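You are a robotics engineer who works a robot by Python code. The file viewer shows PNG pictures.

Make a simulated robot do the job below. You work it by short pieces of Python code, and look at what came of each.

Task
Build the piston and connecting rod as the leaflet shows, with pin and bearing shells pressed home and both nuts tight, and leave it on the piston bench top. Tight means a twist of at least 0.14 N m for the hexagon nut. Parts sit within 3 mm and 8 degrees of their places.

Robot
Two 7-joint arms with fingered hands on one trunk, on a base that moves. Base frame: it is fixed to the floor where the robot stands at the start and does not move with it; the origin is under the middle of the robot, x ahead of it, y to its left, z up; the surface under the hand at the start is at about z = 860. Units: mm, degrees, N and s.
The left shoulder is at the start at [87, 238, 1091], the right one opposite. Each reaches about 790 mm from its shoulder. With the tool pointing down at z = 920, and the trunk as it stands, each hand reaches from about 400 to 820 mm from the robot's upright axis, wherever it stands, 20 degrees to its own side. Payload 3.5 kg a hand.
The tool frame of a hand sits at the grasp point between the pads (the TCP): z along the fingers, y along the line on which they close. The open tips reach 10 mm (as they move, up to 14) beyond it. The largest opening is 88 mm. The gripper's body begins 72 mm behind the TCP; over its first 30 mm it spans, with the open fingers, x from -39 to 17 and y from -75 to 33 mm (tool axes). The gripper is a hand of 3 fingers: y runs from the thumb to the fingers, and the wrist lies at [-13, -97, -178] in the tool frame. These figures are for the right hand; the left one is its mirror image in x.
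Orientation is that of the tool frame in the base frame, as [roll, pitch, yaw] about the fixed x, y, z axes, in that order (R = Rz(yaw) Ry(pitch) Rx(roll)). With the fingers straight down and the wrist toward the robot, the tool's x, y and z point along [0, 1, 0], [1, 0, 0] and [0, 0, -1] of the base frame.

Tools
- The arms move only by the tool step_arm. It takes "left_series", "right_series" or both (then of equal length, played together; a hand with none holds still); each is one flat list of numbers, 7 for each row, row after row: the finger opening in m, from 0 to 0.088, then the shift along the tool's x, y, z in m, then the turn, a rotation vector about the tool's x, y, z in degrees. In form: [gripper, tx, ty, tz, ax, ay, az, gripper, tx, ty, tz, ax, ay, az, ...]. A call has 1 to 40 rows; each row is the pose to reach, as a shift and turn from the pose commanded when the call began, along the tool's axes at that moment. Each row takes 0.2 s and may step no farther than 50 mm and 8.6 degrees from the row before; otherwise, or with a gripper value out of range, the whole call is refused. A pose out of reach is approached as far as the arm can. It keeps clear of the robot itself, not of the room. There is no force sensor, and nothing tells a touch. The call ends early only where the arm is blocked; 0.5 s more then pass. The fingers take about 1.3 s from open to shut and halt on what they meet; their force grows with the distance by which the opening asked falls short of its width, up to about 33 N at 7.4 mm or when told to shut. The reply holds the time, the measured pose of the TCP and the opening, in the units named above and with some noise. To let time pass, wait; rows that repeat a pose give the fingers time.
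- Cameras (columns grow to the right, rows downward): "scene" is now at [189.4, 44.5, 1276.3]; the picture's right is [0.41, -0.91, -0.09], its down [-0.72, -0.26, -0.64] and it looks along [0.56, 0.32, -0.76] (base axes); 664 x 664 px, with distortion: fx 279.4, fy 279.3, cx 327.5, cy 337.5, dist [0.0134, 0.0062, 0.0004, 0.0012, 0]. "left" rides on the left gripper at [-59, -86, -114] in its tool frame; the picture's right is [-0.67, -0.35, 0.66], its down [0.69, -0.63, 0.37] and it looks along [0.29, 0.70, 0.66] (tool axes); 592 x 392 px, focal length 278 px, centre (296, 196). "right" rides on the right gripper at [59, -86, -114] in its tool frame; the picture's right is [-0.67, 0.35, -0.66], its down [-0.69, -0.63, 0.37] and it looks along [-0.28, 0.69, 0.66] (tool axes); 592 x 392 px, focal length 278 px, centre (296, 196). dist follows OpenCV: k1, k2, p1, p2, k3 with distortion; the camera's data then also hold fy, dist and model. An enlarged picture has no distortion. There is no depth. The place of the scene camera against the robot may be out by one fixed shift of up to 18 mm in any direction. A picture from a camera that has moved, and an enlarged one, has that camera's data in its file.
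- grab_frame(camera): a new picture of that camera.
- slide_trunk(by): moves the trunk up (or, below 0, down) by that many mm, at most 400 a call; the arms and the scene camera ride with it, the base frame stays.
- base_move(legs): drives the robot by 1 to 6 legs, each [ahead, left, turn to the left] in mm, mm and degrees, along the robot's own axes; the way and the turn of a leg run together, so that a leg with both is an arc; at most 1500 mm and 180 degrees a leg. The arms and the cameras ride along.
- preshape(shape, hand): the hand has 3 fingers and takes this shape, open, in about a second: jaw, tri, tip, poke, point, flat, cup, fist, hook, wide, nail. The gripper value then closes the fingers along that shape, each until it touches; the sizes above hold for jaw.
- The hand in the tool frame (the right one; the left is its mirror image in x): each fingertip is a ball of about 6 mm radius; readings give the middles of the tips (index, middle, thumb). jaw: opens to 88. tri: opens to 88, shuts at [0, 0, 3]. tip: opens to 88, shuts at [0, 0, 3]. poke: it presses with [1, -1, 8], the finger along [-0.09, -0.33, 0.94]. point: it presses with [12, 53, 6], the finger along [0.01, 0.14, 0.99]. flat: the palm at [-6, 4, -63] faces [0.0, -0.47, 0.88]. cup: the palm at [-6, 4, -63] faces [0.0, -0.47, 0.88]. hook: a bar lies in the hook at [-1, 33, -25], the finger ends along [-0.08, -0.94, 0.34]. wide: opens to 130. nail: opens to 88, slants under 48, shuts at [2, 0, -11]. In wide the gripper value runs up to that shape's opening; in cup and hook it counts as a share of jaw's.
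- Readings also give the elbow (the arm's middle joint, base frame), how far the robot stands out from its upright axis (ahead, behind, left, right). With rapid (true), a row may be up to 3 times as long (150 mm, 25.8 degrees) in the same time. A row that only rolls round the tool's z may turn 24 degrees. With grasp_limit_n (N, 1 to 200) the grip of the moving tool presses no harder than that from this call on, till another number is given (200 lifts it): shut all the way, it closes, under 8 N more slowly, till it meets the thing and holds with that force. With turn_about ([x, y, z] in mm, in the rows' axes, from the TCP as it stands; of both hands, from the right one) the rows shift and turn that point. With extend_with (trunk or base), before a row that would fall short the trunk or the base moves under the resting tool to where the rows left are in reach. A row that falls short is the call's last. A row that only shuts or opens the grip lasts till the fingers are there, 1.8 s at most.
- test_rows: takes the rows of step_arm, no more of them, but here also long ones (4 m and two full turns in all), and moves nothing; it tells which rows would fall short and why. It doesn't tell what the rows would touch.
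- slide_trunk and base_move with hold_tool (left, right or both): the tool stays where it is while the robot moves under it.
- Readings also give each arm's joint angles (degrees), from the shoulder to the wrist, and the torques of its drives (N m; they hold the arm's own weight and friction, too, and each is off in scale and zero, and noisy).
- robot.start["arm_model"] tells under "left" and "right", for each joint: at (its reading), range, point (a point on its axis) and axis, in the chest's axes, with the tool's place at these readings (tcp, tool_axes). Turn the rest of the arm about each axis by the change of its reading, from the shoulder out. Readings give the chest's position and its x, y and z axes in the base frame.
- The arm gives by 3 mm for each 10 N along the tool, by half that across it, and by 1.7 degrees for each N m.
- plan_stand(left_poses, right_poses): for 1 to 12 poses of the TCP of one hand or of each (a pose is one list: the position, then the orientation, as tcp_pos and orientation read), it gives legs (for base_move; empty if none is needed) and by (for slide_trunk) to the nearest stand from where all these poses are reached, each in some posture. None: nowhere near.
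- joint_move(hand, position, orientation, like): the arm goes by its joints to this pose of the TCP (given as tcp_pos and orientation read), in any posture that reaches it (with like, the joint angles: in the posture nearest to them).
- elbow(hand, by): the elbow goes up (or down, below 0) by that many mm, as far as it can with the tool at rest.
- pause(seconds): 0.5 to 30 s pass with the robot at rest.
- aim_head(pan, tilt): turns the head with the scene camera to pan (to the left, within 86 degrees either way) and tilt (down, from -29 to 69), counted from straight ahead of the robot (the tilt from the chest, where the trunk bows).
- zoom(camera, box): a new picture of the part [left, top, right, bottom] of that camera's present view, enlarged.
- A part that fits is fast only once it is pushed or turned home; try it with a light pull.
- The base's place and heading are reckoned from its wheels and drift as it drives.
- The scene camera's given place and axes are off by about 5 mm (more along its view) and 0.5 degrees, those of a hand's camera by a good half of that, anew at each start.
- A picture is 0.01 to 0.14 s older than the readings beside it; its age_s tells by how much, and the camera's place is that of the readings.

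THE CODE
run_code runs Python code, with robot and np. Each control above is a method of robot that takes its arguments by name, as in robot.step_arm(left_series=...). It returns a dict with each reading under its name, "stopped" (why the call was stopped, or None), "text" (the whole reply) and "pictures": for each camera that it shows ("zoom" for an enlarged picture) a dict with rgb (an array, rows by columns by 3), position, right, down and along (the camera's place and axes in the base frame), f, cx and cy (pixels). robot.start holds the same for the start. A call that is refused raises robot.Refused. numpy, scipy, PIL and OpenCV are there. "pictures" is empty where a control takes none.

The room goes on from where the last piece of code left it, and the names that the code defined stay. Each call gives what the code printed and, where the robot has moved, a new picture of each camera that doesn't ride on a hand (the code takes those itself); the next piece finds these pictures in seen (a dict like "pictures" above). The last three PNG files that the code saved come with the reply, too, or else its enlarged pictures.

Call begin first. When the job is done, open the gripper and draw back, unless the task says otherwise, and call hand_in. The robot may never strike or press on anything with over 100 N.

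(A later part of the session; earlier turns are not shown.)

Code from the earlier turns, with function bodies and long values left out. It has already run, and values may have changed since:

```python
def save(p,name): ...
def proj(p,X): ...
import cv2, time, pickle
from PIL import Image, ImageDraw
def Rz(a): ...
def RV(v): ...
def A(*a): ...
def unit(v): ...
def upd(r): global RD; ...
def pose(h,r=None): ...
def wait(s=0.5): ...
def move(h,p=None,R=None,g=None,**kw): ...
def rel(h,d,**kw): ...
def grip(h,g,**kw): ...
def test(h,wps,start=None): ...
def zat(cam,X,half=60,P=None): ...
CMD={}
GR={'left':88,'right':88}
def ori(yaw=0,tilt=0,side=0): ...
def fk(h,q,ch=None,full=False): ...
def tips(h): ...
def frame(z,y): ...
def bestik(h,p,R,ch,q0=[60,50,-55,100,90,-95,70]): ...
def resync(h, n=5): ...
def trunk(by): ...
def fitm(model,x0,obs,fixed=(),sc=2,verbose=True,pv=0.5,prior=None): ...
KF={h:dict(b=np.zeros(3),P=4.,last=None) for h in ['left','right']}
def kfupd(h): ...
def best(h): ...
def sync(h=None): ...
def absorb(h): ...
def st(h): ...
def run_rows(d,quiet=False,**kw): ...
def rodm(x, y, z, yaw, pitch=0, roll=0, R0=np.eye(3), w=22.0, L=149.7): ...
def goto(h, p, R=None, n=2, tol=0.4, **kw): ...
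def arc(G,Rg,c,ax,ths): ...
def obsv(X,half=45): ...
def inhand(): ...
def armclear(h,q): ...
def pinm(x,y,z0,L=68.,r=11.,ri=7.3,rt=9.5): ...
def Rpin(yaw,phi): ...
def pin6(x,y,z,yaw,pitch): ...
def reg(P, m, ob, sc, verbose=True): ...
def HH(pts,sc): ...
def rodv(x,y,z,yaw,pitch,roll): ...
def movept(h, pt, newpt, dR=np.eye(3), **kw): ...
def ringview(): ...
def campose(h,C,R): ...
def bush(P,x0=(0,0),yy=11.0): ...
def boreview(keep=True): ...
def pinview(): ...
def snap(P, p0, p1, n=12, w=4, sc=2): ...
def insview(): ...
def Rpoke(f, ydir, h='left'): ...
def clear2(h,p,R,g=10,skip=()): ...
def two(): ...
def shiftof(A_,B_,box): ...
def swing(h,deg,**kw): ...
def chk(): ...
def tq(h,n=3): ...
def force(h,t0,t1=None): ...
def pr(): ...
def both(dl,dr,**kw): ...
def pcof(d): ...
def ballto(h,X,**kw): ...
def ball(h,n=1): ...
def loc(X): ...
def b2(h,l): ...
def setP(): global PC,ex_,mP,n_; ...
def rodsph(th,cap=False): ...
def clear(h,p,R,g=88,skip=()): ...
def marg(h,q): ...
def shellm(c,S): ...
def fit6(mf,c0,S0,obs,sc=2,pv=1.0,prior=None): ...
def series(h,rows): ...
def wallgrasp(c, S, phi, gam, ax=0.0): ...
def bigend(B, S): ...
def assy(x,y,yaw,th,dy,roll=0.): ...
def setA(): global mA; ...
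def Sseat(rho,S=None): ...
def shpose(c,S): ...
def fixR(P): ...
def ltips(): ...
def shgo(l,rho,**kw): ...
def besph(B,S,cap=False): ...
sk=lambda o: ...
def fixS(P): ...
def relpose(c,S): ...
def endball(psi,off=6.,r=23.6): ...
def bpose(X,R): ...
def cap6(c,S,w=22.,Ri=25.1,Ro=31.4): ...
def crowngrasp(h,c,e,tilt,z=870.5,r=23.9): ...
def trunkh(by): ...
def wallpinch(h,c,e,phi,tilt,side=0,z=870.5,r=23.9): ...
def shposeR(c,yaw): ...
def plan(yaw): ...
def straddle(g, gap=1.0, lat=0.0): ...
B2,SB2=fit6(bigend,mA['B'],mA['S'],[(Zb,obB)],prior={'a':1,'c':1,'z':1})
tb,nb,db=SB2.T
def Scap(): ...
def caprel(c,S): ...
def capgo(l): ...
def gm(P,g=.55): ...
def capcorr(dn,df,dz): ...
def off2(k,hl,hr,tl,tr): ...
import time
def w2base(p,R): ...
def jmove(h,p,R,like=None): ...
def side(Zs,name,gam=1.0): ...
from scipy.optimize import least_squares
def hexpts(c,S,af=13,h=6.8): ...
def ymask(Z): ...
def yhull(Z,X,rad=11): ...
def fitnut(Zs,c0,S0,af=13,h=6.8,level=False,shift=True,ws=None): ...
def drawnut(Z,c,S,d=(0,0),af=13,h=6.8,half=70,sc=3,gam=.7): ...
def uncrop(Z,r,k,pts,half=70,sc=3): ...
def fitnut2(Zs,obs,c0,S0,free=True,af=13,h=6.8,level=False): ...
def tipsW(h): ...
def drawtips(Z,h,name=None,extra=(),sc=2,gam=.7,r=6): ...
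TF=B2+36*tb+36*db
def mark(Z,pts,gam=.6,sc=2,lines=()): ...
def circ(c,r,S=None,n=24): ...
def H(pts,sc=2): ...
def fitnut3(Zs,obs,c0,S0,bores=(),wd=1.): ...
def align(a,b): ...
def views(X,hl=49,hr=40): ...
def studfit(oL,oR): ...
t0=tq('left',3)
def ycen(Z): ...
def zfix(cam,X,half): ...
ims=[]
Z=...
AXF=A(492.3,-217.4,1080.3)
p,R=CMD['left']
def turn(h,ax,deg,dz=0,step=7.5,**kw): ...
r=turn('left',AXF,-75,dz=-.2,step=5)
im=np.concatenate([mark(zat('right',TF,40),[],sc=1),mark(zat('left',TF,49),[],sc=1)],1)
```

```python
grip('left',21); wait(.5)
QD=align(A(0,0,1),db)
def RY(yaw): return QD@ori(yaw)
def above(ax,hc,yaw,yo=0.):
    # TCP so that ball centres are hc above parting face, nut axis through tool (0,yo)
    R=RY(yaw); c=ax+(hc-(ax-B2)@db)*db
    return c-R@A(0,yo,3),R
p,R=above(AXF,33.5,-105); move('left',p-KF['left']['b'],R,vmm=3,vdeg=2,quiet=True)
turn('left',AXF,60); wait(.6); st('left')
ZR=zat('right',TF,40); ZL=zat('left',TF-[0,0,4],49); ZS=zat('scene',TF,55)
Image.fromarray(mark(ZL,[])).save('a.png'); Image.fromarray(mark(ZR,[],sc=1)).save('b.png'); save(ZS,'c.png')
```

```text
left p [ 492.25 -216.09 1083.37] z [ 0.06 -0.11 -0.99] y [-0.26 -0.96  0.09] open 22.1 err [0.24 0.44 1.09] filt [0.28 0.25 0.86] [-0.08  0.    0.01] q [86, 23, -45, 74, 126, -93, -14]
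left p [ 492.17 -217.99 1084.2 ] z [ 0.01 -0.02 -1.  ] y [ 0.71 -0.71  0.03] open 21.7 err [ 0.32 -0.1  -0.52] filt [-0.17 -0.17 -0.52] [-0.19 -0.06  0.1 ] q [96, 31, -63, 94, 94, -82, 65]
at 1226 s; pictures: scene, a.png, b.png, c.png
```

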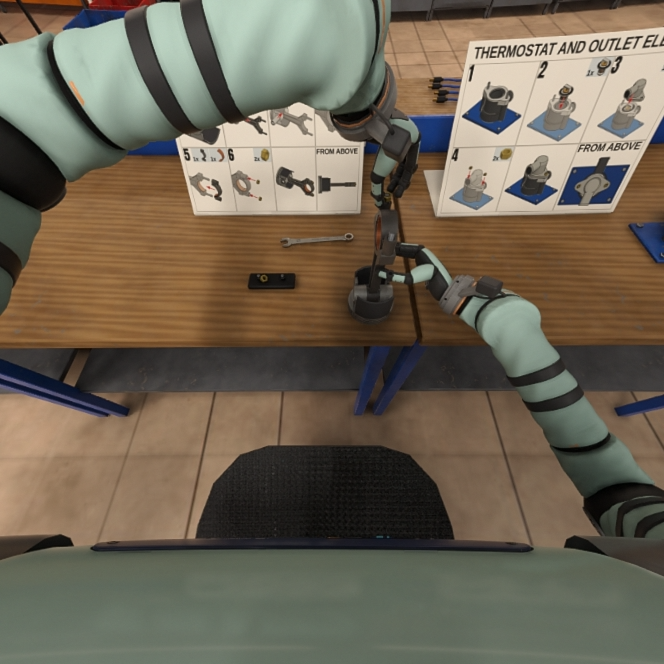

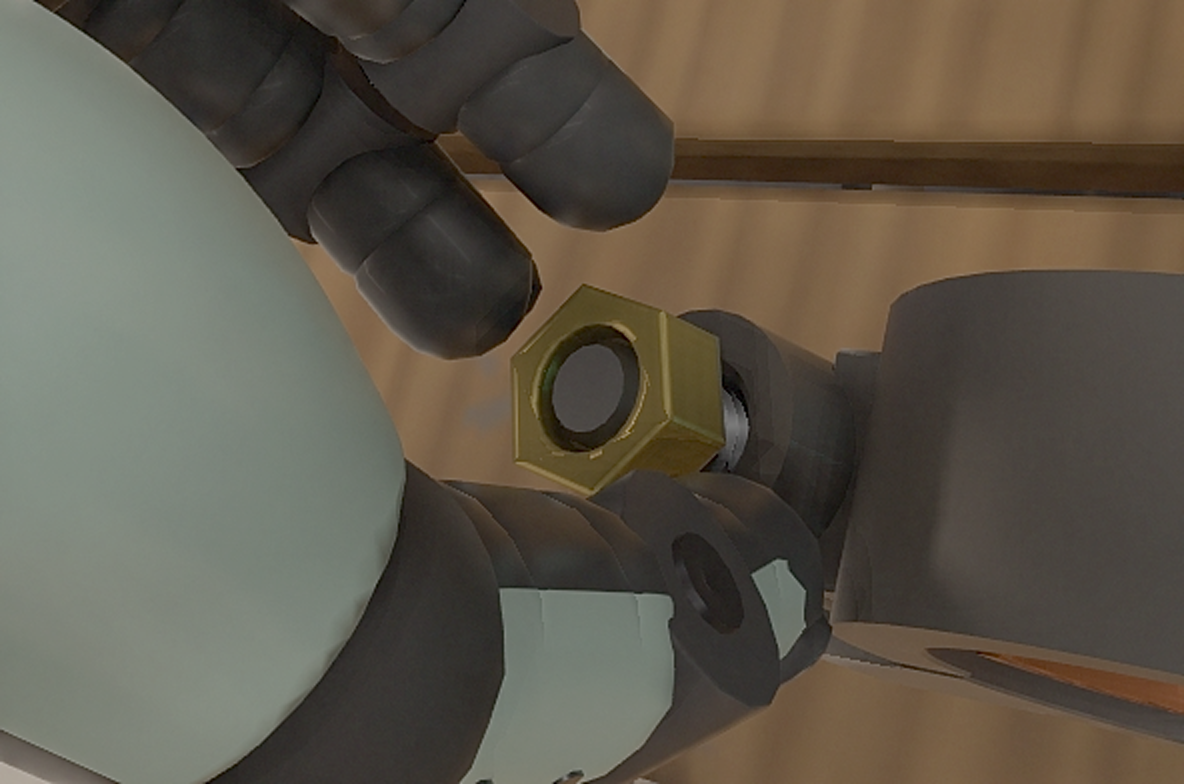

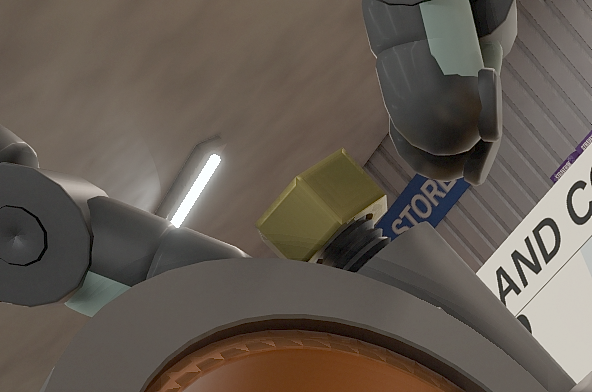

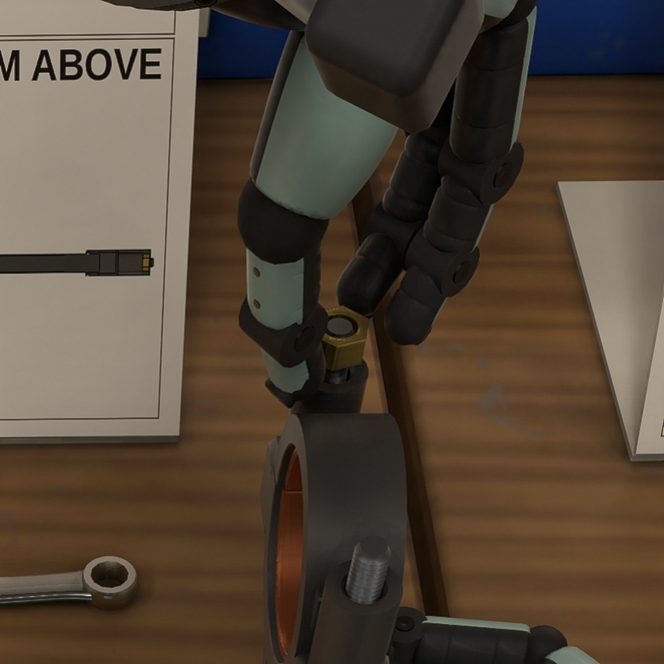

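```python
obs=[(H([(584,284),(666,313),(668,419),(590,494),(514,461),(512,356)]),H([(720,337),(725,443)]))]
p,R=pose('left')
f1=fitnut2([ZL],obs,AXF,RY(-45)@np.diag([1,-1,-1])@Rz(30),free=False,af=13,h=6.5); print(f1[0],f1[1],f1[2],R.T@(f1[0]-p), SB2.T@(f1[0]-B2))
def strokes(ax,hc,n,y0=-45,dy=-60,lim=10,op=21,dh=0.,verbose=True):
    for i in range(n):
        p,R=above(ax,hc-dh*i,y0); move('left',p-BIAS,R,g=op,vmm=4,vdeg=7,quiet=True)
        move('left',None,None,g=0,quiet=True,grasp_limit_n=lim)
        o1=RD['left_opening']
        turn('left',ax-BIAS+KF['left']['b'],dy,dz=-dh); o2=RD['left_opening']; t7=RD['left_joint torques']; T=tips('left').tolist()
        move('left',None,None,g=op,quiet=True)
        turn('left',ax-BIAS+KF['left']['b'],-dy)
        if verbose: print(i,RD['t'],o1,o2,t7[4:],T)
BIAS=np.zeros(3)
def peek(X,name='a.png'):
    wait(.5); ZR=zat('right',X,40); ZL=zat('left',X-[0,0,4],49)
    Image.fromarray(np.concatenate([mark(ZR,[],sc=1),mark(ZL,[],sc=1)],1)).save(name); return ZL,ZR
peek(TF,'b.png')
strokes(AXF,33,3,dh=.2); peek(TF,'c.png');
```

```text
[ 493.   -217.87 1078.47] [[ 0.21 -0.98 -0.02]
 [ 0.98  0.21  0.  ]
 [ 0.   -0.02  1.  ]] 2.4321370288952573 [0.31 0.05 5.73] [36.36 -0.42 29.38]
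0 1232.9 5.3 6.6 [0.22, 0.7, 0.22] [[-7.0, 7.2, 3.6], [8.6, 8.4, 4.3], [0.1, -10.4, 2.0]]
1 1240.0 5.5 5.9 [0.11, 0.43, 0.17] [[-6.8, 6.3, 3.1], [7.7, 8.9, 4.3], [0.0, -10.8, 2.5]]
2 1246.4 5.8 6.5 [0.09, 0.59, 0.18] [[-7.4, 5.7, 2.9], [8.5, 8.9, 2.7], [-1.0, -11.0, 2.0]]
at 1247 s; pictures: scene, b.png, c.png
```

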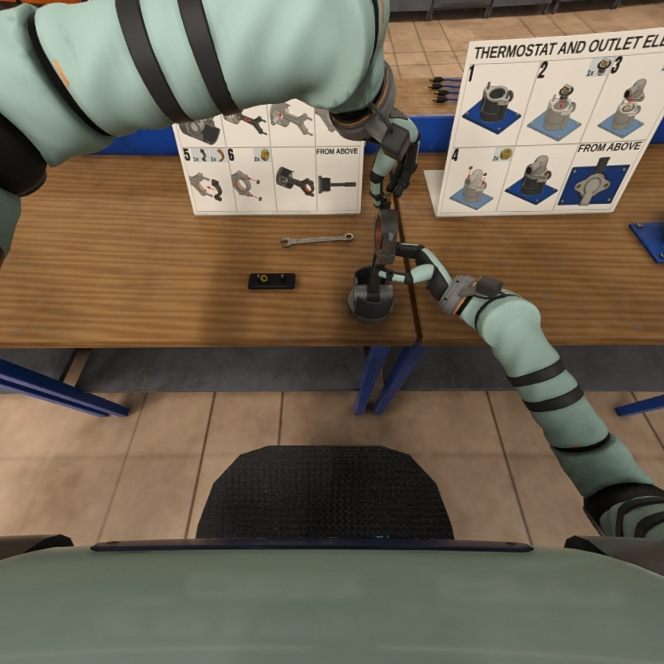

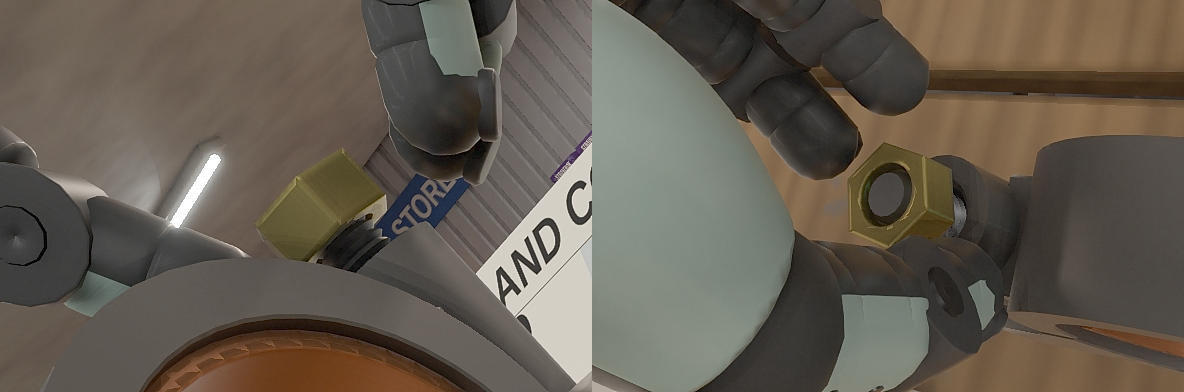

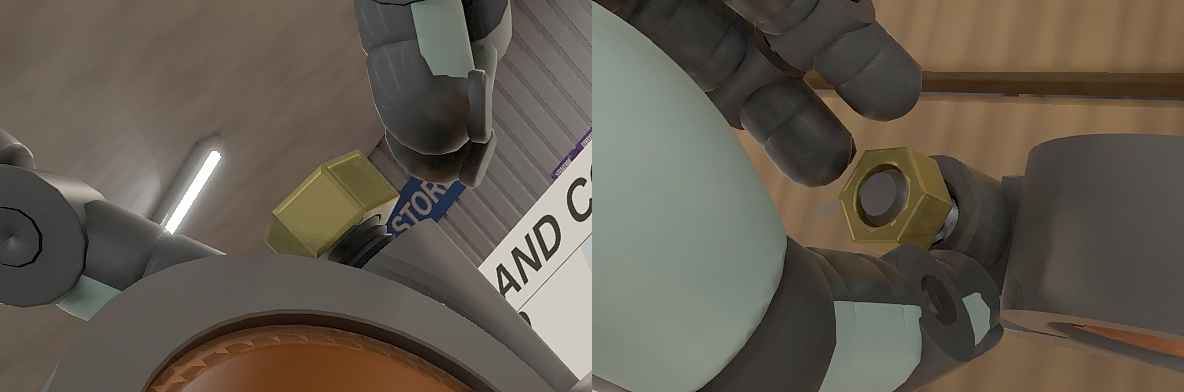

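```python
t_=time.time()
AXF=A(492.5,-217.6,1080.3)
strokes(AXF,32.3,9,y0=-42,dy=-67,dh=.2); peek(TF,'c.png'); print(time.time()-t_); st('right')
```

```text
0 1254.3 6.2 6.3 [0.06, 0.53, 0.14] [[-8.0, 6.0, 3.2], [8.2, 8.3, 3.7], [-0.5, -12.9, 3.4]]
1 1261.8 4.3 4.4 [0.17, 0.37, 0.23] [[-8.2, 6.2, 2.5], [6.5, 8.3, 2.8], [-1.0, -11.0, 2.7]]
2 1268.8 6.5 6.1 [0.09, 0.49, 0.15] [[-6.7, 6.0, 3.5], [7.7, 8.2, 3.6], [-0.7, -12.4, 2.4]]
3 1276.4 4.9 4.1 [0.03, 0.26, 0.18] [[-7.6, 4.7, 4.5], [6.8, 7.3, 3.5], [-0.1, -11.9, 1.8]]
4 1283.4 5.7 5.8 [0.07, 0.55, 0.21] [[-6.9, 6.0, 3.3], [7.6, 9.2, 3.2], [0.7, -11.6, 1.9]]
5 1290.5 5.0 3.3 [0.35, 0.3, 0.27] [[-9.1, 7.9, 3.8], [7.3, 5.2, 2.8], [-0.7, -10.2, 1.9]]
6 1297.7 6.8 5.9 [0.18, 0.37, 0.23] [[-8.4, 8.5, 3.9], [7.1, 4.7, 0.9], [-0.4, -11.4, 1.3]]
7 1304.9 6.0 6.7 [0.21, 0.55, 0.23] [[-8.7, 6.9, 2.9], [6.8, 6.7, 1.8], [0.3, -11.4, 1.6]]
8 1312.5 7.2 5.1 [0.0, 0.29, 0.24] [[-7.9, 6.4, 3.7], [7.6, 7.0, 1.6], [0.5, -10.8, 2.4]]
292.24461913108826
right p [ 457.97 -220.48  984.52] z [ 0.04  1.   -0.03] y [ 1.   -0.04  0.02] open 20.6 err [ 0.46 -0.53 -0.75] filt [-0.06 -1.44 -0.33] [ 0.02 -0.17  0.03] q [11, 32, -14, 116, 92, -33, 50]
at 1313 s; pictures: scene, c.png
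```

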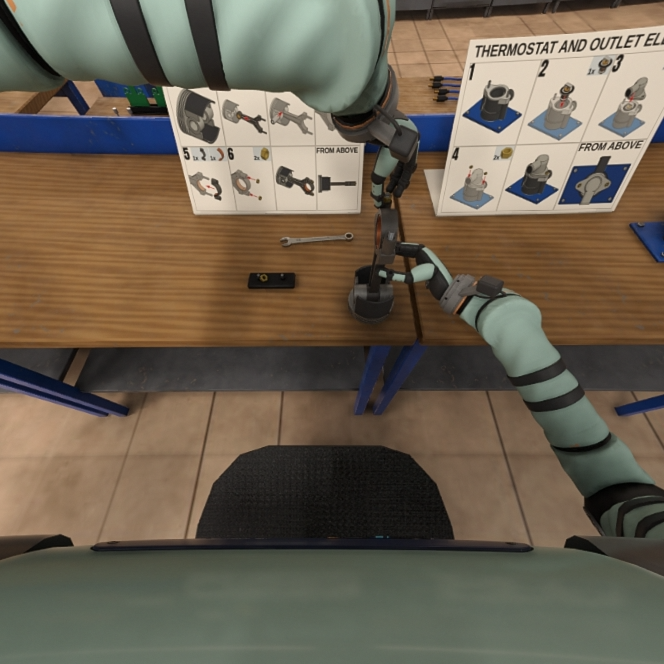

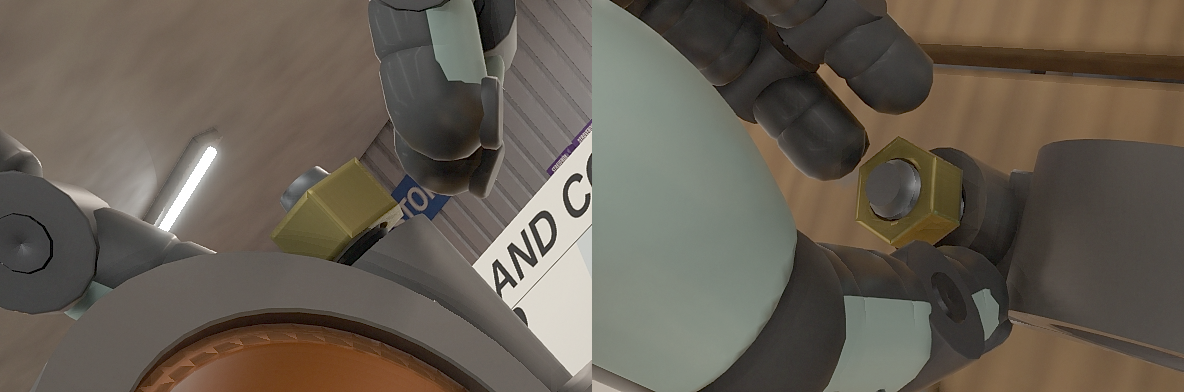

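```python
AXF=A(492.5,-217.5,1080.3)
strokes(AXF,30.3,8,y0=-42,dy=-67,dh=.2); peek(TF,'c.png'); st('right')
```

```text
0 1321.2 6.7 4.9 [0.33, 0.09, 0.25] [[-8.0, 7.4, 3.7], [8.0, 0.4, 1.8], [1.5, -10.7, 1.0]]
1 1329.2 7.3 4.2 [0.05, 0.13, 0.2] [[-8.2, 4.2, 4.1], [8.6, 6.5, 2.9], [0.8, -13.9, 2.0]]
2 1337.2 9.5 3.3 [0.19, -0.02, 0.21] [[-8.0, 6.9, 4.3], [7.6, -0.8, 0.8], [1.5, -11.7, 2.3]]
3 1345.4 9.7 7.4 [0.01, 0.29, 0.21] [[-8.4, 6.0, 3.3], [7.0, 5.5, 3.2], [2.6, -13.2, 1.9]]
4 1352.8 9.5 5.8 [0.21, 0.18, 0.23] [[-7.8, 8.5, 3.6], [8.4, 3.6, 2.3], [0.6, -10.8, 1.6]]
5 1360.9 8.2 6.4 [-0.07, 0.14, 0.2] [[-7.8, 5.4, 3.7], [8.1, 2.8, 1.6], [0.7, -13.0, 2.6]]
6 1368.7 7.0 3.5 [0.04, 0.11, 0.22] [[-8.2, 8.7, 3.9], [8.2, -0.3, 1.4], [0.9, -11.0, 2.4]]
7 1376.5 8.6 5.6 [0.11, 0.1, 0.26] [[-7.1, 8.6, 3.1], [6.7, 3.4, 1.8], [0.2, -12.0, 2.7]]
right p [ 457.67 -220.34  984.58] z [ 0.04  1.   -0.03] y [ 1.   -0.04  0.02] open 20.9 err [-1.04 -0.97 -0.15] filt [-0.36 -1.29 -0.27] [ 0.07 -0.05  0.13] q [10, 31, -14, 115, 93, -33, 48]
at 1377 s; pictures: scene, c.png
```

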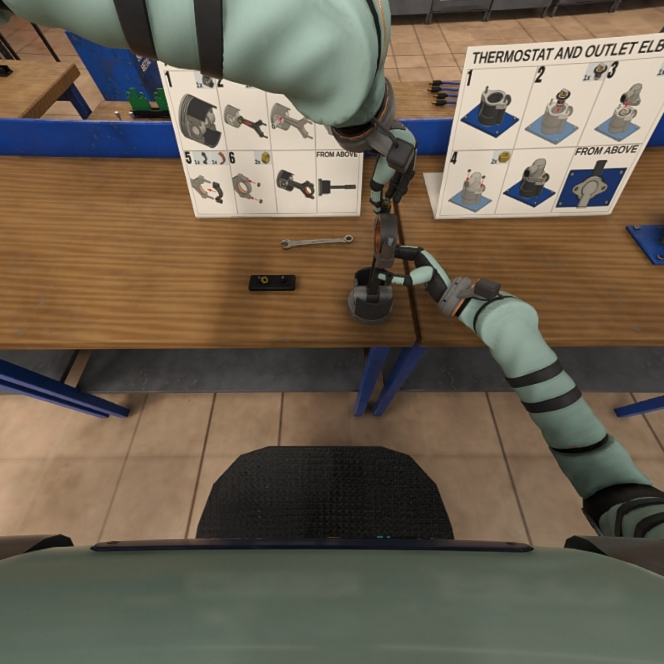

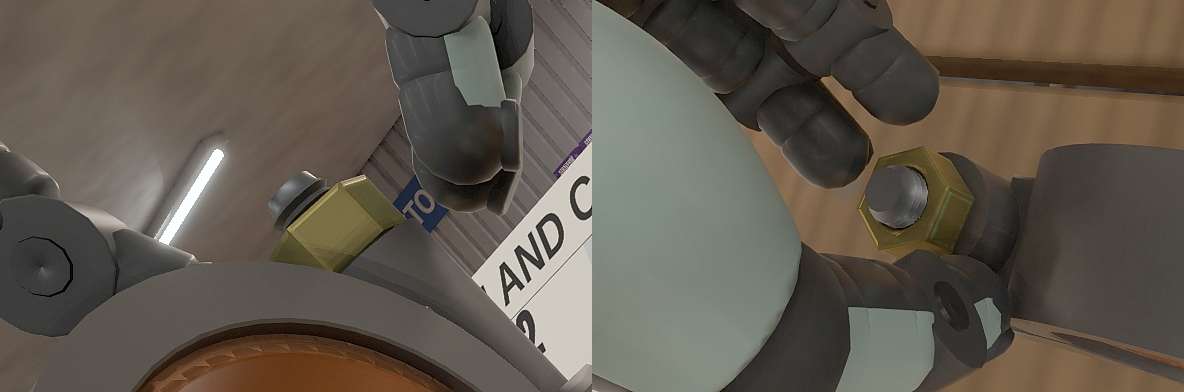

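```python
Zs=[];ims=[]
for yaw in (-42,-75,-109):
    p,R=above(AXF,28.8,yaw); move('left',p,R,g=23,vmm=4,quiet=True); wait(.6); st('left')
    Z=zat('left',TF-[0,0,8],40); Zs.append((Z,pose('left'),best('left'),tips('left'))); ims.append(mark(Z,[],sc=2)[130:650,330:850])
    if yaw==-75: ZR=zat('right',TF-[0,0,6],40); ZS=zat('scene',TF-[0,0,6],55)
Image.fromarray(np.concatenate(ims,1)).save('a.png'); Image.fromarray(mark(ZR,[])).save('b.png'); Image.fromarray(mark(ZS,[],sc=1)).save('c.png')
```

```text
left p [ 491.58 -218.17 1081.82] z [ 0.02 -0.02 -1.  ] y [ 0.74 -0.67  0.03] open 22.8 err [-1.21 -0.68  0.93] filt [-0.91 -0.69  0.94] [-0.15 -0.14 -0.09] q [120, 36, -96, 96, 99, -51, 66]
left p [ 491.77 -218.31 1081.87] z [ 0.01 -0.02 -1.  ] y [ 0.26 -0.97  0.02] open 23.6 err [-0.67 -1.09  1.23] filt [-0.72 -0.82  1.  ] [-0.03  0.04 -0.01] q [106, 36, -80, 86, 122, -57, 11]
left p [ 491.82 -217.29 1081.82] z [ 0.01 -0.02 -1.  ] y [-0.33 -0.94  0.02] open 23.6 err [-0.64  0.74  0.93] filt [-0.68  0.2   0.95] [-0.05  0.16 -0.11] q [99, 26, -67, 66, 145, -85, -27]
at 1383 s; pictures: scene, a.png, b.png, c.png
```

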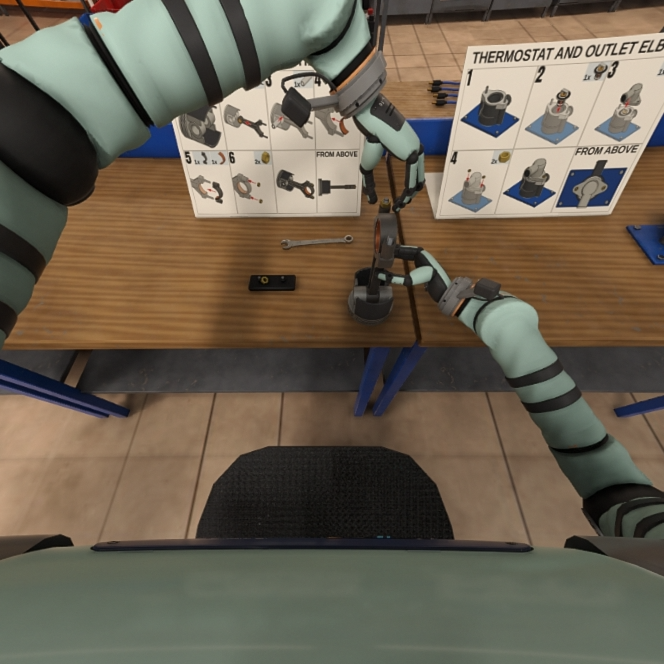

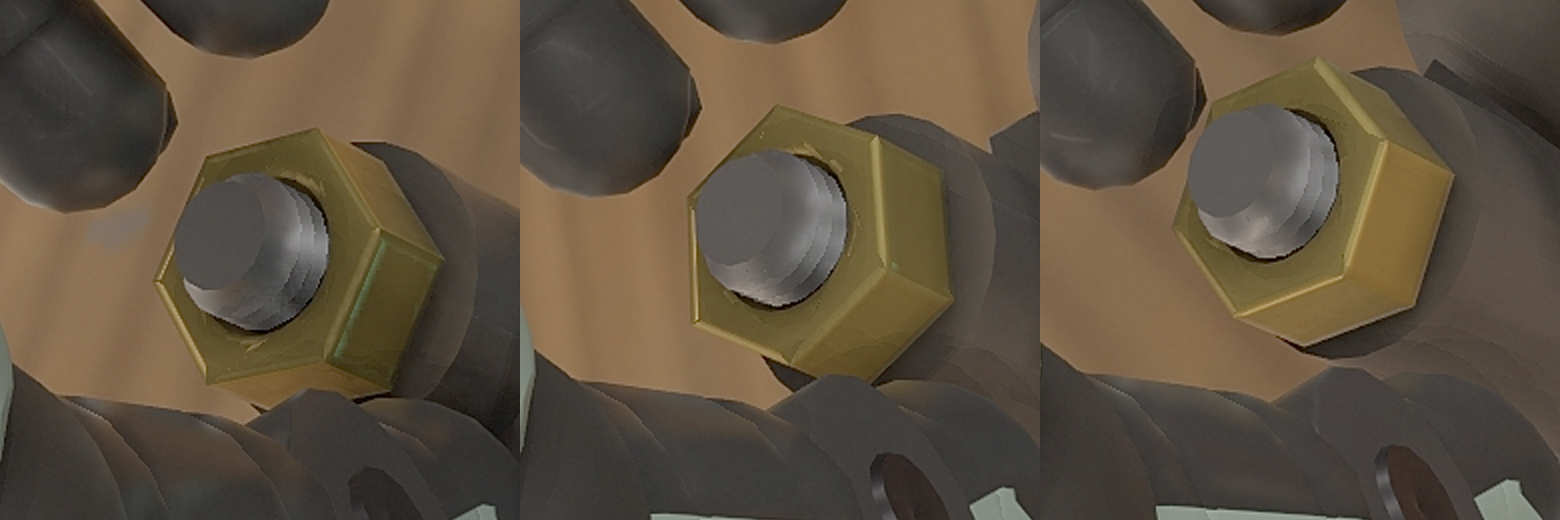

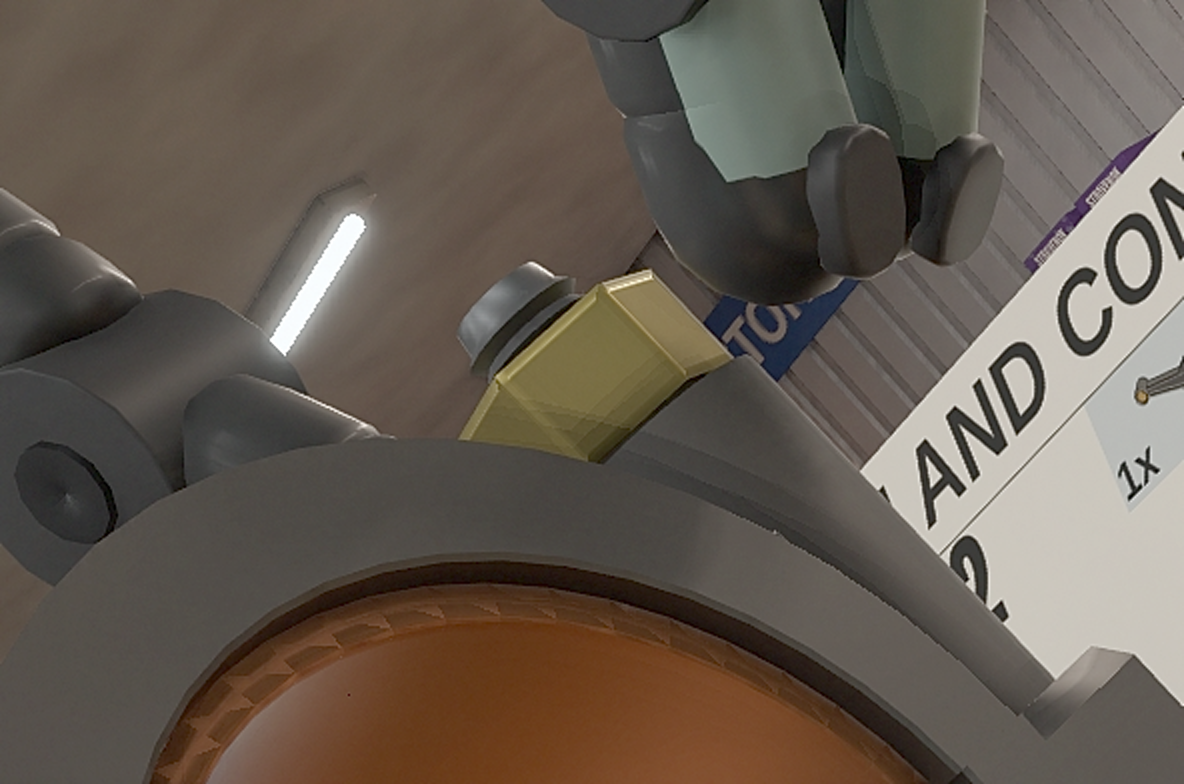

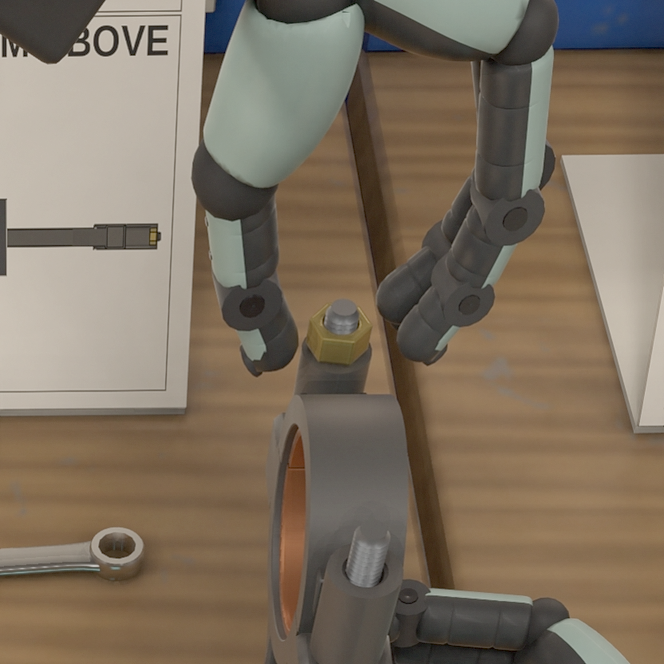

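```python
def HP(pts,k): return (np.array(pts,float)-[520*k,0]+[330,130])/2-.5
O=[(HP([(207,155),(319,127),(378,229),(326,362),(207,386),(153,281)],0),HP([(384,161),(444,259),(390,392)],0)),
   (HP([(777,104),(877,137),(887,265),(792,366),(693,323),(687,201)],1),HP([(943,171),(953,299)],1)),
   (HP([(1319,57),(1385,140),(1345,277),(1235,316),(1172,228),(1212,99)],2),HP([(1455,174),(1416,306),(1303,347)],2))]
def fitnutL(Z,ob,c0):
    best_=None
    for a in (0,20,40):
        def res(x):
            u=proj(Z,hexpts(x[:3],SB2@Rz(x[3]),13,6.5)); o=[]
            for P_,uu in ((ob[0],u[:6]),(ob[1],u[6:])):
                for p_ in P_: o+=list(uu[np.argmin(np.linalg.norm(uu-p_,axis=1))]-p_)
            return o
        r=least_squares(res,np.r_[c0,a])
        if best_ is None or r.cost<best_.cost: best_=r
    return best_.x[:3],best_.x[3]%60,best_.cost
for (Z,(p,R),(pb,_),T),ob in zip(Zs,O):
    c,ph,cost=fitnutL(Z,ob,AXF-[0,0,5]); print(c,round(ph,1),round(cost,1),'tool',R.T@(c-p),'W via best',pb+(c-p),T.tolist())
```

```text
[ 489.67 -217.27 1077.77] 49.1 8.2 tool [-0.39 -1.91  3.98] W via best [ 489.97 -217.28 1077.79] [[-8.2, 16.7, 3.7], [6.9, 17.4, 2.7], [0.3, -19.0, 1.7]]
[ 490.89 -218.1  1075.95] 49.9 7.5 tool [-0.82 -0.85  6.13] W via best [ 490.84 -217.84 1075.72] [[-8.2, 16.7, 3.7], [6.9, 17.4, 2.7], [1.0, -18.4, 1.3]]
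[ 492.29 -221.71 1072.21] 15.6 1981.0 tool [1.86 4.37 9.7 ] W via best [ 492.25 -222.24 1072.24] [[-8.2, 16.7, 3.7], [6.9, 17.4, 2.7], [1.0, -18.4, 1.3]]
at 1383 s; pictures: none, as the robot has not moved
```

```python
def jointfit(Zs,O,c0,ph0):
    def res(x):
        o=[]
        for k,((Z,(p,R),(pb,_),T),ob) in enumerate(zip(Zs,O)):
            d=x[4+3*k:7+3*k]
            u=proj(Z,hexpts(x[:3]+d+(p-pb),SB2@Rz(x[3]),13,6.5)); m=np.concatenate(ob).mean(0)
            for P_,uu in ((ob[0],u[:6]),(ob[1],u[6:])):
                for p_ in P_: o+=list(uu[np.argmin(np.linalg.norm(uu-p_,axis=1))]-p_)
            o+=list(d*4)
        return o
    r=least_squares(res,np.r_[c0,ph0,np.zeros(3*len(Zs))]); return r.x,r.cost
for c0 in ([490.5,-217.5,1076],[491,-218,1075]):
    x,cost=jointfit(Zs,O,A(*c0),49.5); print(x,cost, SB2.T@(x[:3]-B2))
for k,(Z,(p,R),(pb,_),T) in enumerate(Zs): print(R.T@(x[:3]+x[4+3*k:7+3*k]-pb))
```

```text
[ 489.52 -217.54 1078.11   49.37    0.15    0.32    0.01    0.19    0.73   -0.62   -0.35   -1.05    0.61] 50.501050894895066 [32.88 -0.12 29.08]
[ 489.52 -217.54 1078.11   49.37    0.15    0.32    0.01    0.19    0.73   -0.62   -0.35   -1.05    0.61] 50.50105089489831 [32.88 -0.12 29.08]
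[-0.55 -2.16  3.64]
[-1.63 -2.09  4.32]
[-2.12  2.04  3.1 ]
at 1383 s; pictures: none, as the robot has not moved
```

```python
Z,(p,R),(pb,_),T=Zs[1]; TW=pb+T@R.T; NC=B2+36*tb+26.5*db; print(TW,NC)
def ov(Z,balls,nuts,sc=2,gam=.6):
    im=mark(Z,nuts,gam,sc)
    for T in balls:
        u=(proj(Z,T)[0]+.5)*sc; s=Z['f']/((T-Z['position'])@Z['along'])*sc
        cv2.circle(im,tuple(u.astype(int)),int(6*s),(0,255,0),1); cv2.circle(im,tuple(u.astype(int)),2,(0,255,0),-1)
    return im
Image.fromarray(ov(ZR,TW,[hexpts(NC,SB2@Rz(49.4),13,6.5)])).save('a.png')
Image.fromarray(ov(ZS,TW,[hexpts(NC,SB2@Rz(49.4),13,6.5)],sc=3)[600:1300,550:1500]).save('b.png')
```

```text
[[ 488.22 -236.64 1078.53]
 [ 502.97 -233.39 1079.65]
 [ 487.99 -200.31 1080.13]] [ 492.68 -217.51 1075.58]
at 1383 s; pictures: a.png, b.png
```

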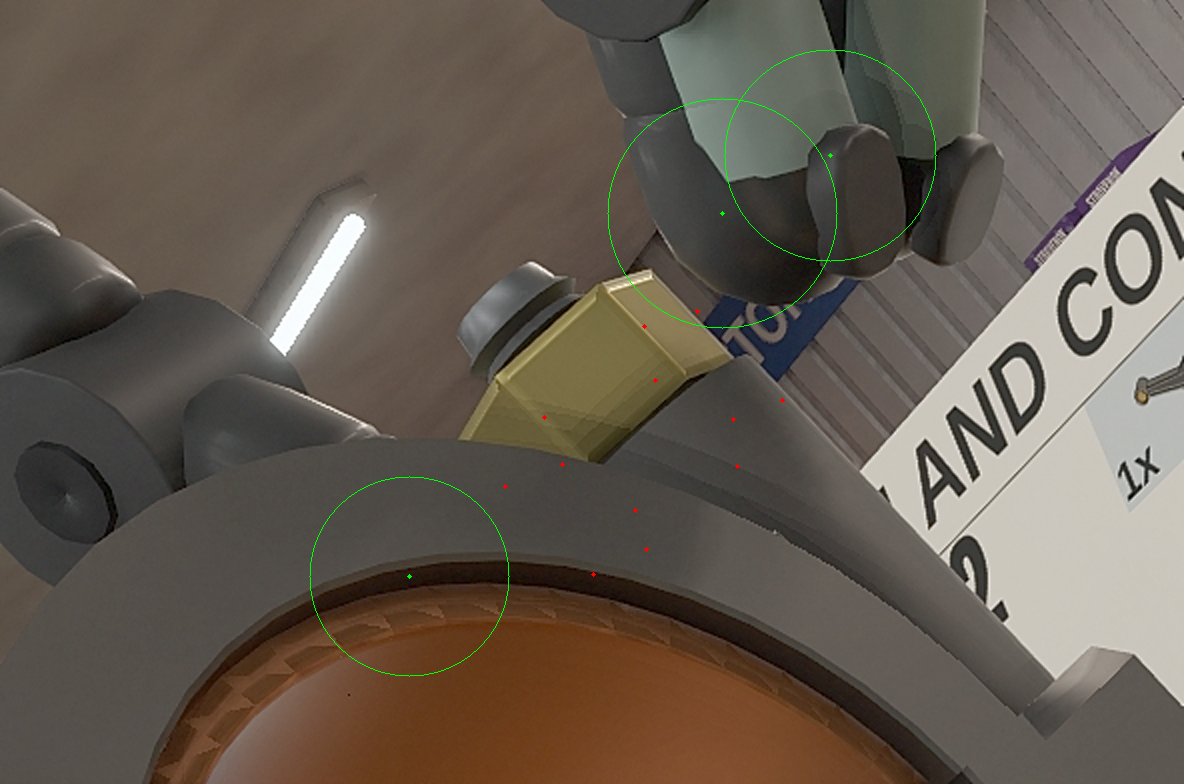

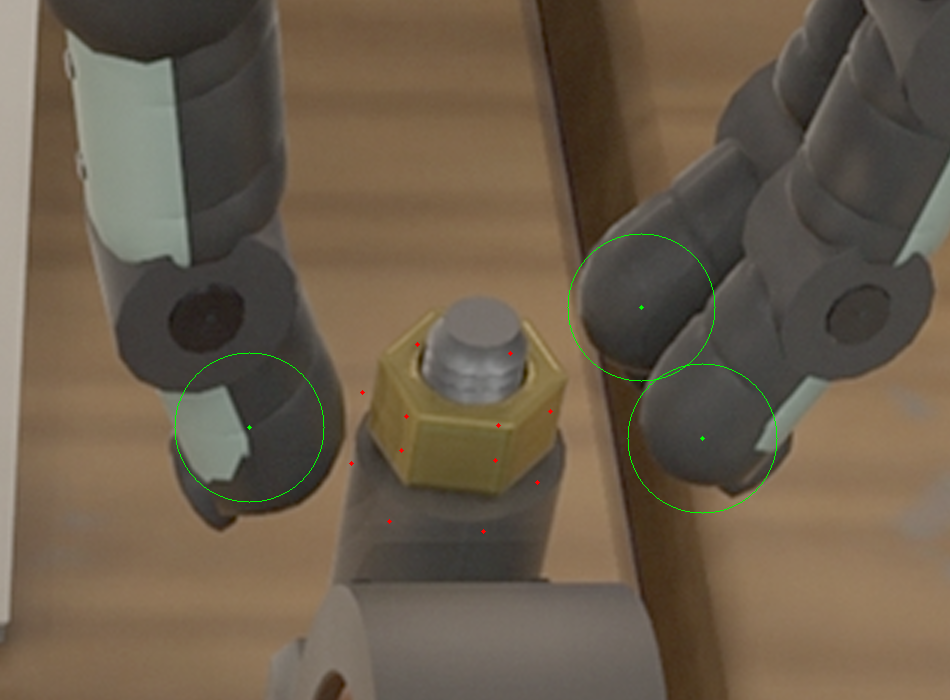

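```python
AXF=A(490.5,-217.5,1078)
p,R=above(AXF,31,-75); move('left',p,R,g=23,vmm=4,quiet=True)
print(RD['left_elbow']); r=upd(robot.elbow(hand='left',by=-50)); print(r['stopped'],RD['left_elbow']); wait(.5); st('left')
move('left',p,R,g=23,vmm=4,quiet=True); wait(.5); st('left')
def shots(X):
    ZR=zat('right',X,34); ZS=zat('scene',X,55); ZL=zat('left',X,40)
    return np.concatenate([mark(ZR,[],sc=1)[:,100:492],mark(ZS,[],sc=3)[800:1192,750:1242],mark(ZL,[],sc=1)[:,100:492]],1)
i1=shots(TF-[0,0,6])
grip('left',0,grasp_limit_n=6); wait(.6); print(RD['left_opening'],tips('left').tolist())
i2=shots(TF-[0,0,6]); Image.fromarray(np.concatenate([i1,i2],0)).save('a.png')
```

```text
[303.6, 439.4, 1272.0]
None [314.1, 441.4, 1222.8]
left p [ 489.14 -217.21 1082.78] z [ 0.01 -0.02 -1.  ] y [ 0.26 -0.97  0.02] open 23.6 err [-1.45 -0.05 -0.54] filt [-1.29  0.18 -0.27] [-0.03  0.04 -0.01] q [97, 33, -66, 86, 114, -70, 18]
left p [ 489.14 -217.21 1082.78] z [ 0.01 -0.02 -1.  ] y [ 0.26 -0.97  0.02] open 23.6 err [-1.43  0.05 -0.54] filt [-1.29  0.18 -0.27] [-0.03  0.04 -0.01] q [97, 33, -66, 86, 114, -70, 18]
left p [ 489.14 -217.21 1082.78] z [ 0.01 -0.02 -1.  ] y [ 0.26 -0.97  0.02] open 6.8 err [-1.45 -0.05 -0.64] filt [-1.29  0.18 -0.27] [-0.03  0.04 -0.01] q [97, 33, -66, 86, 114, -70, 18]
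7.3 [[-8.1, 7.0, 4.0], [8.3, 9.8, 4.4], [0.2, -11.6, 1.6]]
at 1390 s; pictures: scene, a.png
```

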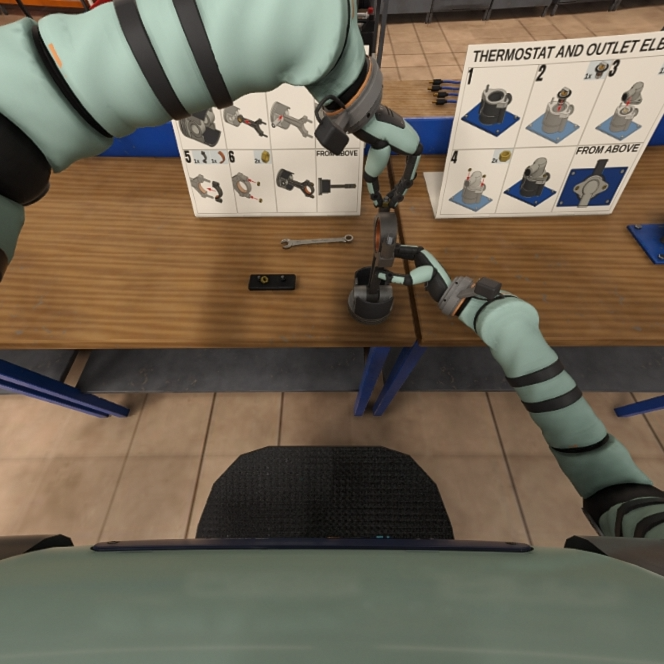

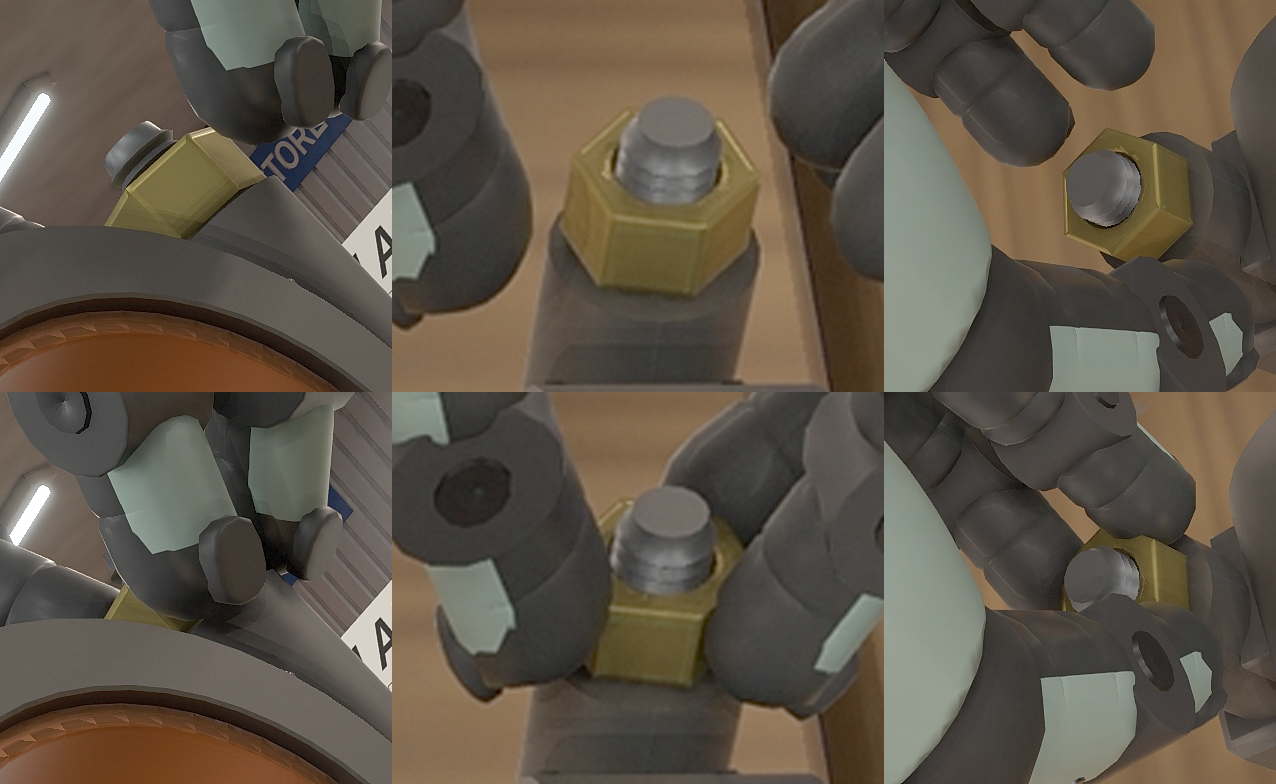

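```python
from scipy.ndimage import map_coordinates
def phase(Z,c0,rng=26):
    im=cv2.GaussianBlur(np.asarray(Z['rgb']).astype(np.float32),(0,0),1.0); im=np.log(im+8)
    ch=[im[...,1],2*(im[...,1]-im[...,2]),2*(im[...,1]-im[...,0])]
    gx=[cv2.Sobel(c,cv2.CV_32F,1,0) for c in ch]; gy=[cv2.Sobel(c,cv2.CV_32F,0,1) for c in ch]
    f=np.linspace(.12,.88,9)
    def score(ph,D):
        u=proj(Z,hexpts(c0,SB2@Rz(ph),13,6.5)); s=0
        for i in range(6):
            a,b=u[i],u[(i+1)%6]; n=unit(A(b[1]-a[1],a[0]-b[0],0))[:2]; P_=(a+f[:,None]*(b-a))[None]+D[:,None]
            v=sum((map_coordinates(x,[P_[...,1],P_[...,0]],order=1)*n[0]+map_coordinates(y,[P_[...,1],P_[...,0]],order=1)*n[1])**2 for x,y in zip(gx,gy))
            s=s+np.minimum(np.sqrt(v),1.5).mean(1)
        return s
    g=np.arange(-rng,rng+1,2.); D=np.stack(np.meshgrid(g,g),-1).reshape(-1,2); bs=(0,)
    for ph in range(0,60,3):
        s=score(ph,D); k=s.argmax()
        if s[k]>bs[0]: bs=(s[k],ph,D[k])
    g=np.arange(-2,2.1,.5); D=bs[2]+np.stack(np.meshgrid(g,g),-1).reshape(-1,2); p0=bs[1]
    for ph in np.arange(p0-3,p0+3.1,.5):
        s=score(ph,D); k=s.argmax()
        if s[k]>bs[0]: bs=(s[k],ph,D[k])
    return bs[1]%60,bs[2],round(float(bs[0]),2)
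for Z,_,_,_ in Zs: print(phase(Z,A(489.5,-217.5,1078)))
def wrench(h,dt):
    p,R,pts,axs=fk(h,RD[h+'_joint angles'],None,True); c=p+R@A(0,0,3)
    J=np.concatenate([np.cross(axs,(c-pts)/1000),axs],1); w=1/A(.4,.4,.3,.3,.08,.08,.04)
    pri=np.diag([1/6,1/6,1/6,1/.05,1/.05,1/1.])
    x=np.linalg.lstsq(np.r_[J*w[:,None],pri],np.r_[dt*w,np.zeros(6)],rcond=None)[0]; return x
grip('left',22)
BIAS=A(-1.2,0,-.3); AXF=A(490.7,-217.4,1078); HC=30.8
def gopose(ax,hc,yaw,g,vdeg=7):
    p,R=above(ax,hc,yaw); return move('left',p-BIAS,R,g=g,vmm=4,vdeg=vdeg,quiet=True)
gopose(AXF,HC,-45,22); gopose(AXF,HC,-100,22); TB=[]
for i in range(6): wait(.5); TB.append(RD['left_joint torques'])
TB=np.array(TB); print(TB); st('left')
gopose(AXF,HC,-45,22); wait(.5); st('left'); print(phase(zat('left',TF-[0,0,8],40),AXF))
```

```text
(np.float64(49.0), array([2.5, 1. ]), 6.34)
(np.float64(49.0), array([2., 6.]), 7.93)
(np.float64(50.0), array([-5., -6.]), 7.59)
left p [ 489.14 -217.21 1082.78] z [ 0.01 -0.02 -1.  ] y [ 0.26 -0.97  0.02] open 18.5 err [-1.33  0.03 -0.54] filt [-1.29  0.18 -0.27] [-0.03  0.04 -0.01] q [97, 33, -66, 86, 114, -70, 18]
[[13.2   4.47  5.95  0.82  0.28  0.41  0.2 ]
 [13.55  4.15  5.79  1.06  0.25  0.42  0.22]
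 [13.28  4.33  5.61  0.8   0.24  0.39  0.2 ]
 [13.39  4.31  5.53  0.93  0.22  0.46  0.19]
 [13.45  4.1   5.62  0.87  0.26  0.45  0.22]
 [13.8   4.34  5.73  1.19  0.26  0.4   0.2 ]]
left p [ 491.62 -217.45 1083.26] z [ 0.01 -0.03 -1.  ] y [-0.18 -0.98  0.02] open 19.8 err [ 0.21 -0.1   0.46] filt [-0.22 -0.15  0.11] [-0.23  0.03 -0.21] q [94, 26, -59, 72, 132, -85, -13]
left p [ 491.58 -217.25 1083.13] z [ 0.02 -0.02 -1.  ] y [ 0.71 -0.71  0.02] open 19.8 err [0.05 0.14 0.06] filt [-0.26  0.04 -0.01] [ 0.16 -0.13  0.1 ] q [107, 36, -78, 95, 97, -67, 64]
(np.float64(48.5), array([ 17., -10.]), 6.24)
at 1401 s; pictures: scene, 2766_zoom.png
```

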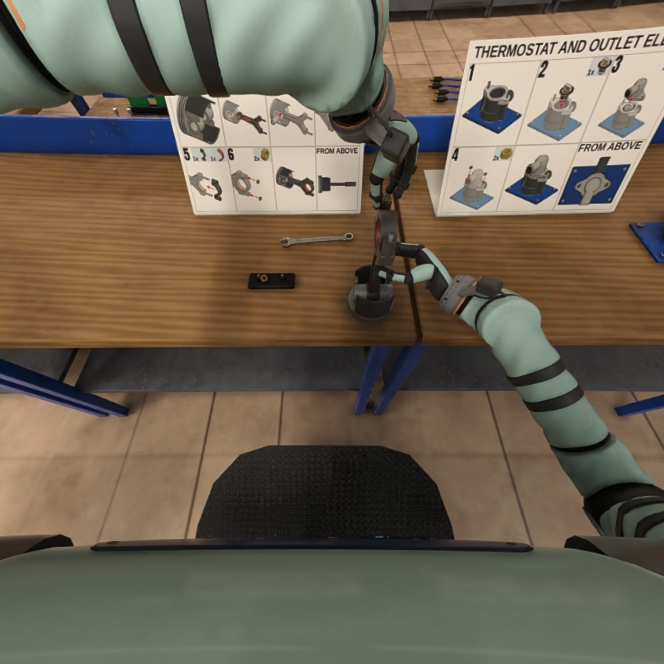

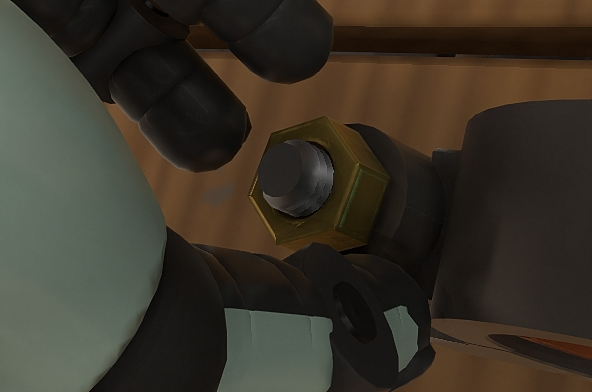

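```python
def elb(zt,h='left'):
    d=zt-RD[h+'_elbow'][2]
    if abs(d)>12: upd(robot.elbow(hand=h,by=float(d)))
def getphase(ax): wait(.5); return phase(zat('left',ax,40),ax)
PH={}
def stroke2(ax,hc,ph,dy=-40,lim=10,lo=-78,hi=-40,meas=True,op=22,ez=1225,y0=None):
    if y0 is None:
        y0=(ph-lo)%60+lo
        if y0>hi: y0=hi if y0-hi<lo+60-y0 else lo
    gopose(ax,hc,y0,op)
    move('left',None,None,g=0,quiet=True,grasp_limit_n=lim); T0=tips('left').tolist()
    r=gopose(ax,hc,y0+dy,0,vdeg=5)
    if r['stopped']: print('STOP',r['stopped'])
    t1=tq('left',3) if meas else None; T1=tips('left').tolist()
    move('left',None,None,g=op,quiet=True)
    t2=tq('left',2) if meas else None
    gopose(ax,hc,-75,op); elb(ez); f=getphase(ax)
    d=(ph-f[0]+10)%60-10
    print('y0',round(y0,1),'turned',round(d,1),'phase',f[0],f[1],f[2],'wrench',wrench('left',t1-t2) if meas else '',T0,T1)
    return f[0],d
ph=49
for i in range(4):
    ph,d=stroke2(AXF,HC,ph)
    if d<15: break
peek(TF,'c.png');
```

```text
y0 -71 turned 25.5 phase 23.5 [  6. -12.] 6.78 wrench [-0.71 -0.21 -1.18  0.   -0.    0.03] [[-7.8, 8.5, 3.7], [6.6, 6.8, 2.2], [0.2, -10.2, 3.8]] [[-8.6, 9.0, 4.3], [7.4, 4.1, 1.1], [4.0, -7.6, 1.6]]
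y0 -40 turned 21.0 phase 2.5 [-7.5  0. ] 8.19 wrench [-1.18  0.92  0.21  0.    0.   -0.01] [[-7.6, 8.0, 4.0], [7.1, 5.3, 3.5], [0.6, -14.1, 2.9]] [[-8.9, 6.6, 3.9], [7.4, 1.7, 2.1], [2.2, -10.7, 2.3]]
y0 -57.5 turned 47.0 phase 15.5 [13. -9.] 6.46 wrench [-0.35  0.67 -0.4   0.01 -0.01  0.05] [[-6.1, 9.2, 3.2], [7.1, 4.7, 3.3], [0.4, -12.9, 3.3]] [[-6.1, 9.2, 3.2], [6.9, 4.1, 2.0], [-0.3, -11.3, 1.6]]
y0 -44.5 turned 18.5 phase 57.0 [4.  0.5] 7.11 wrench [-0.73  0.39 -1.85  0.   -0.01  0.04] [[-7.9, 8.1, 3.6], [7.0, 7.2, 2.8], [-0.3, -13.7, 2.1]] [[-8.0, 7.3, 3.2], [8.3, 2.7, 1.9], [2.2, -9.7, 0.7]]
at 1441 s; pictures: scene, c.png
```

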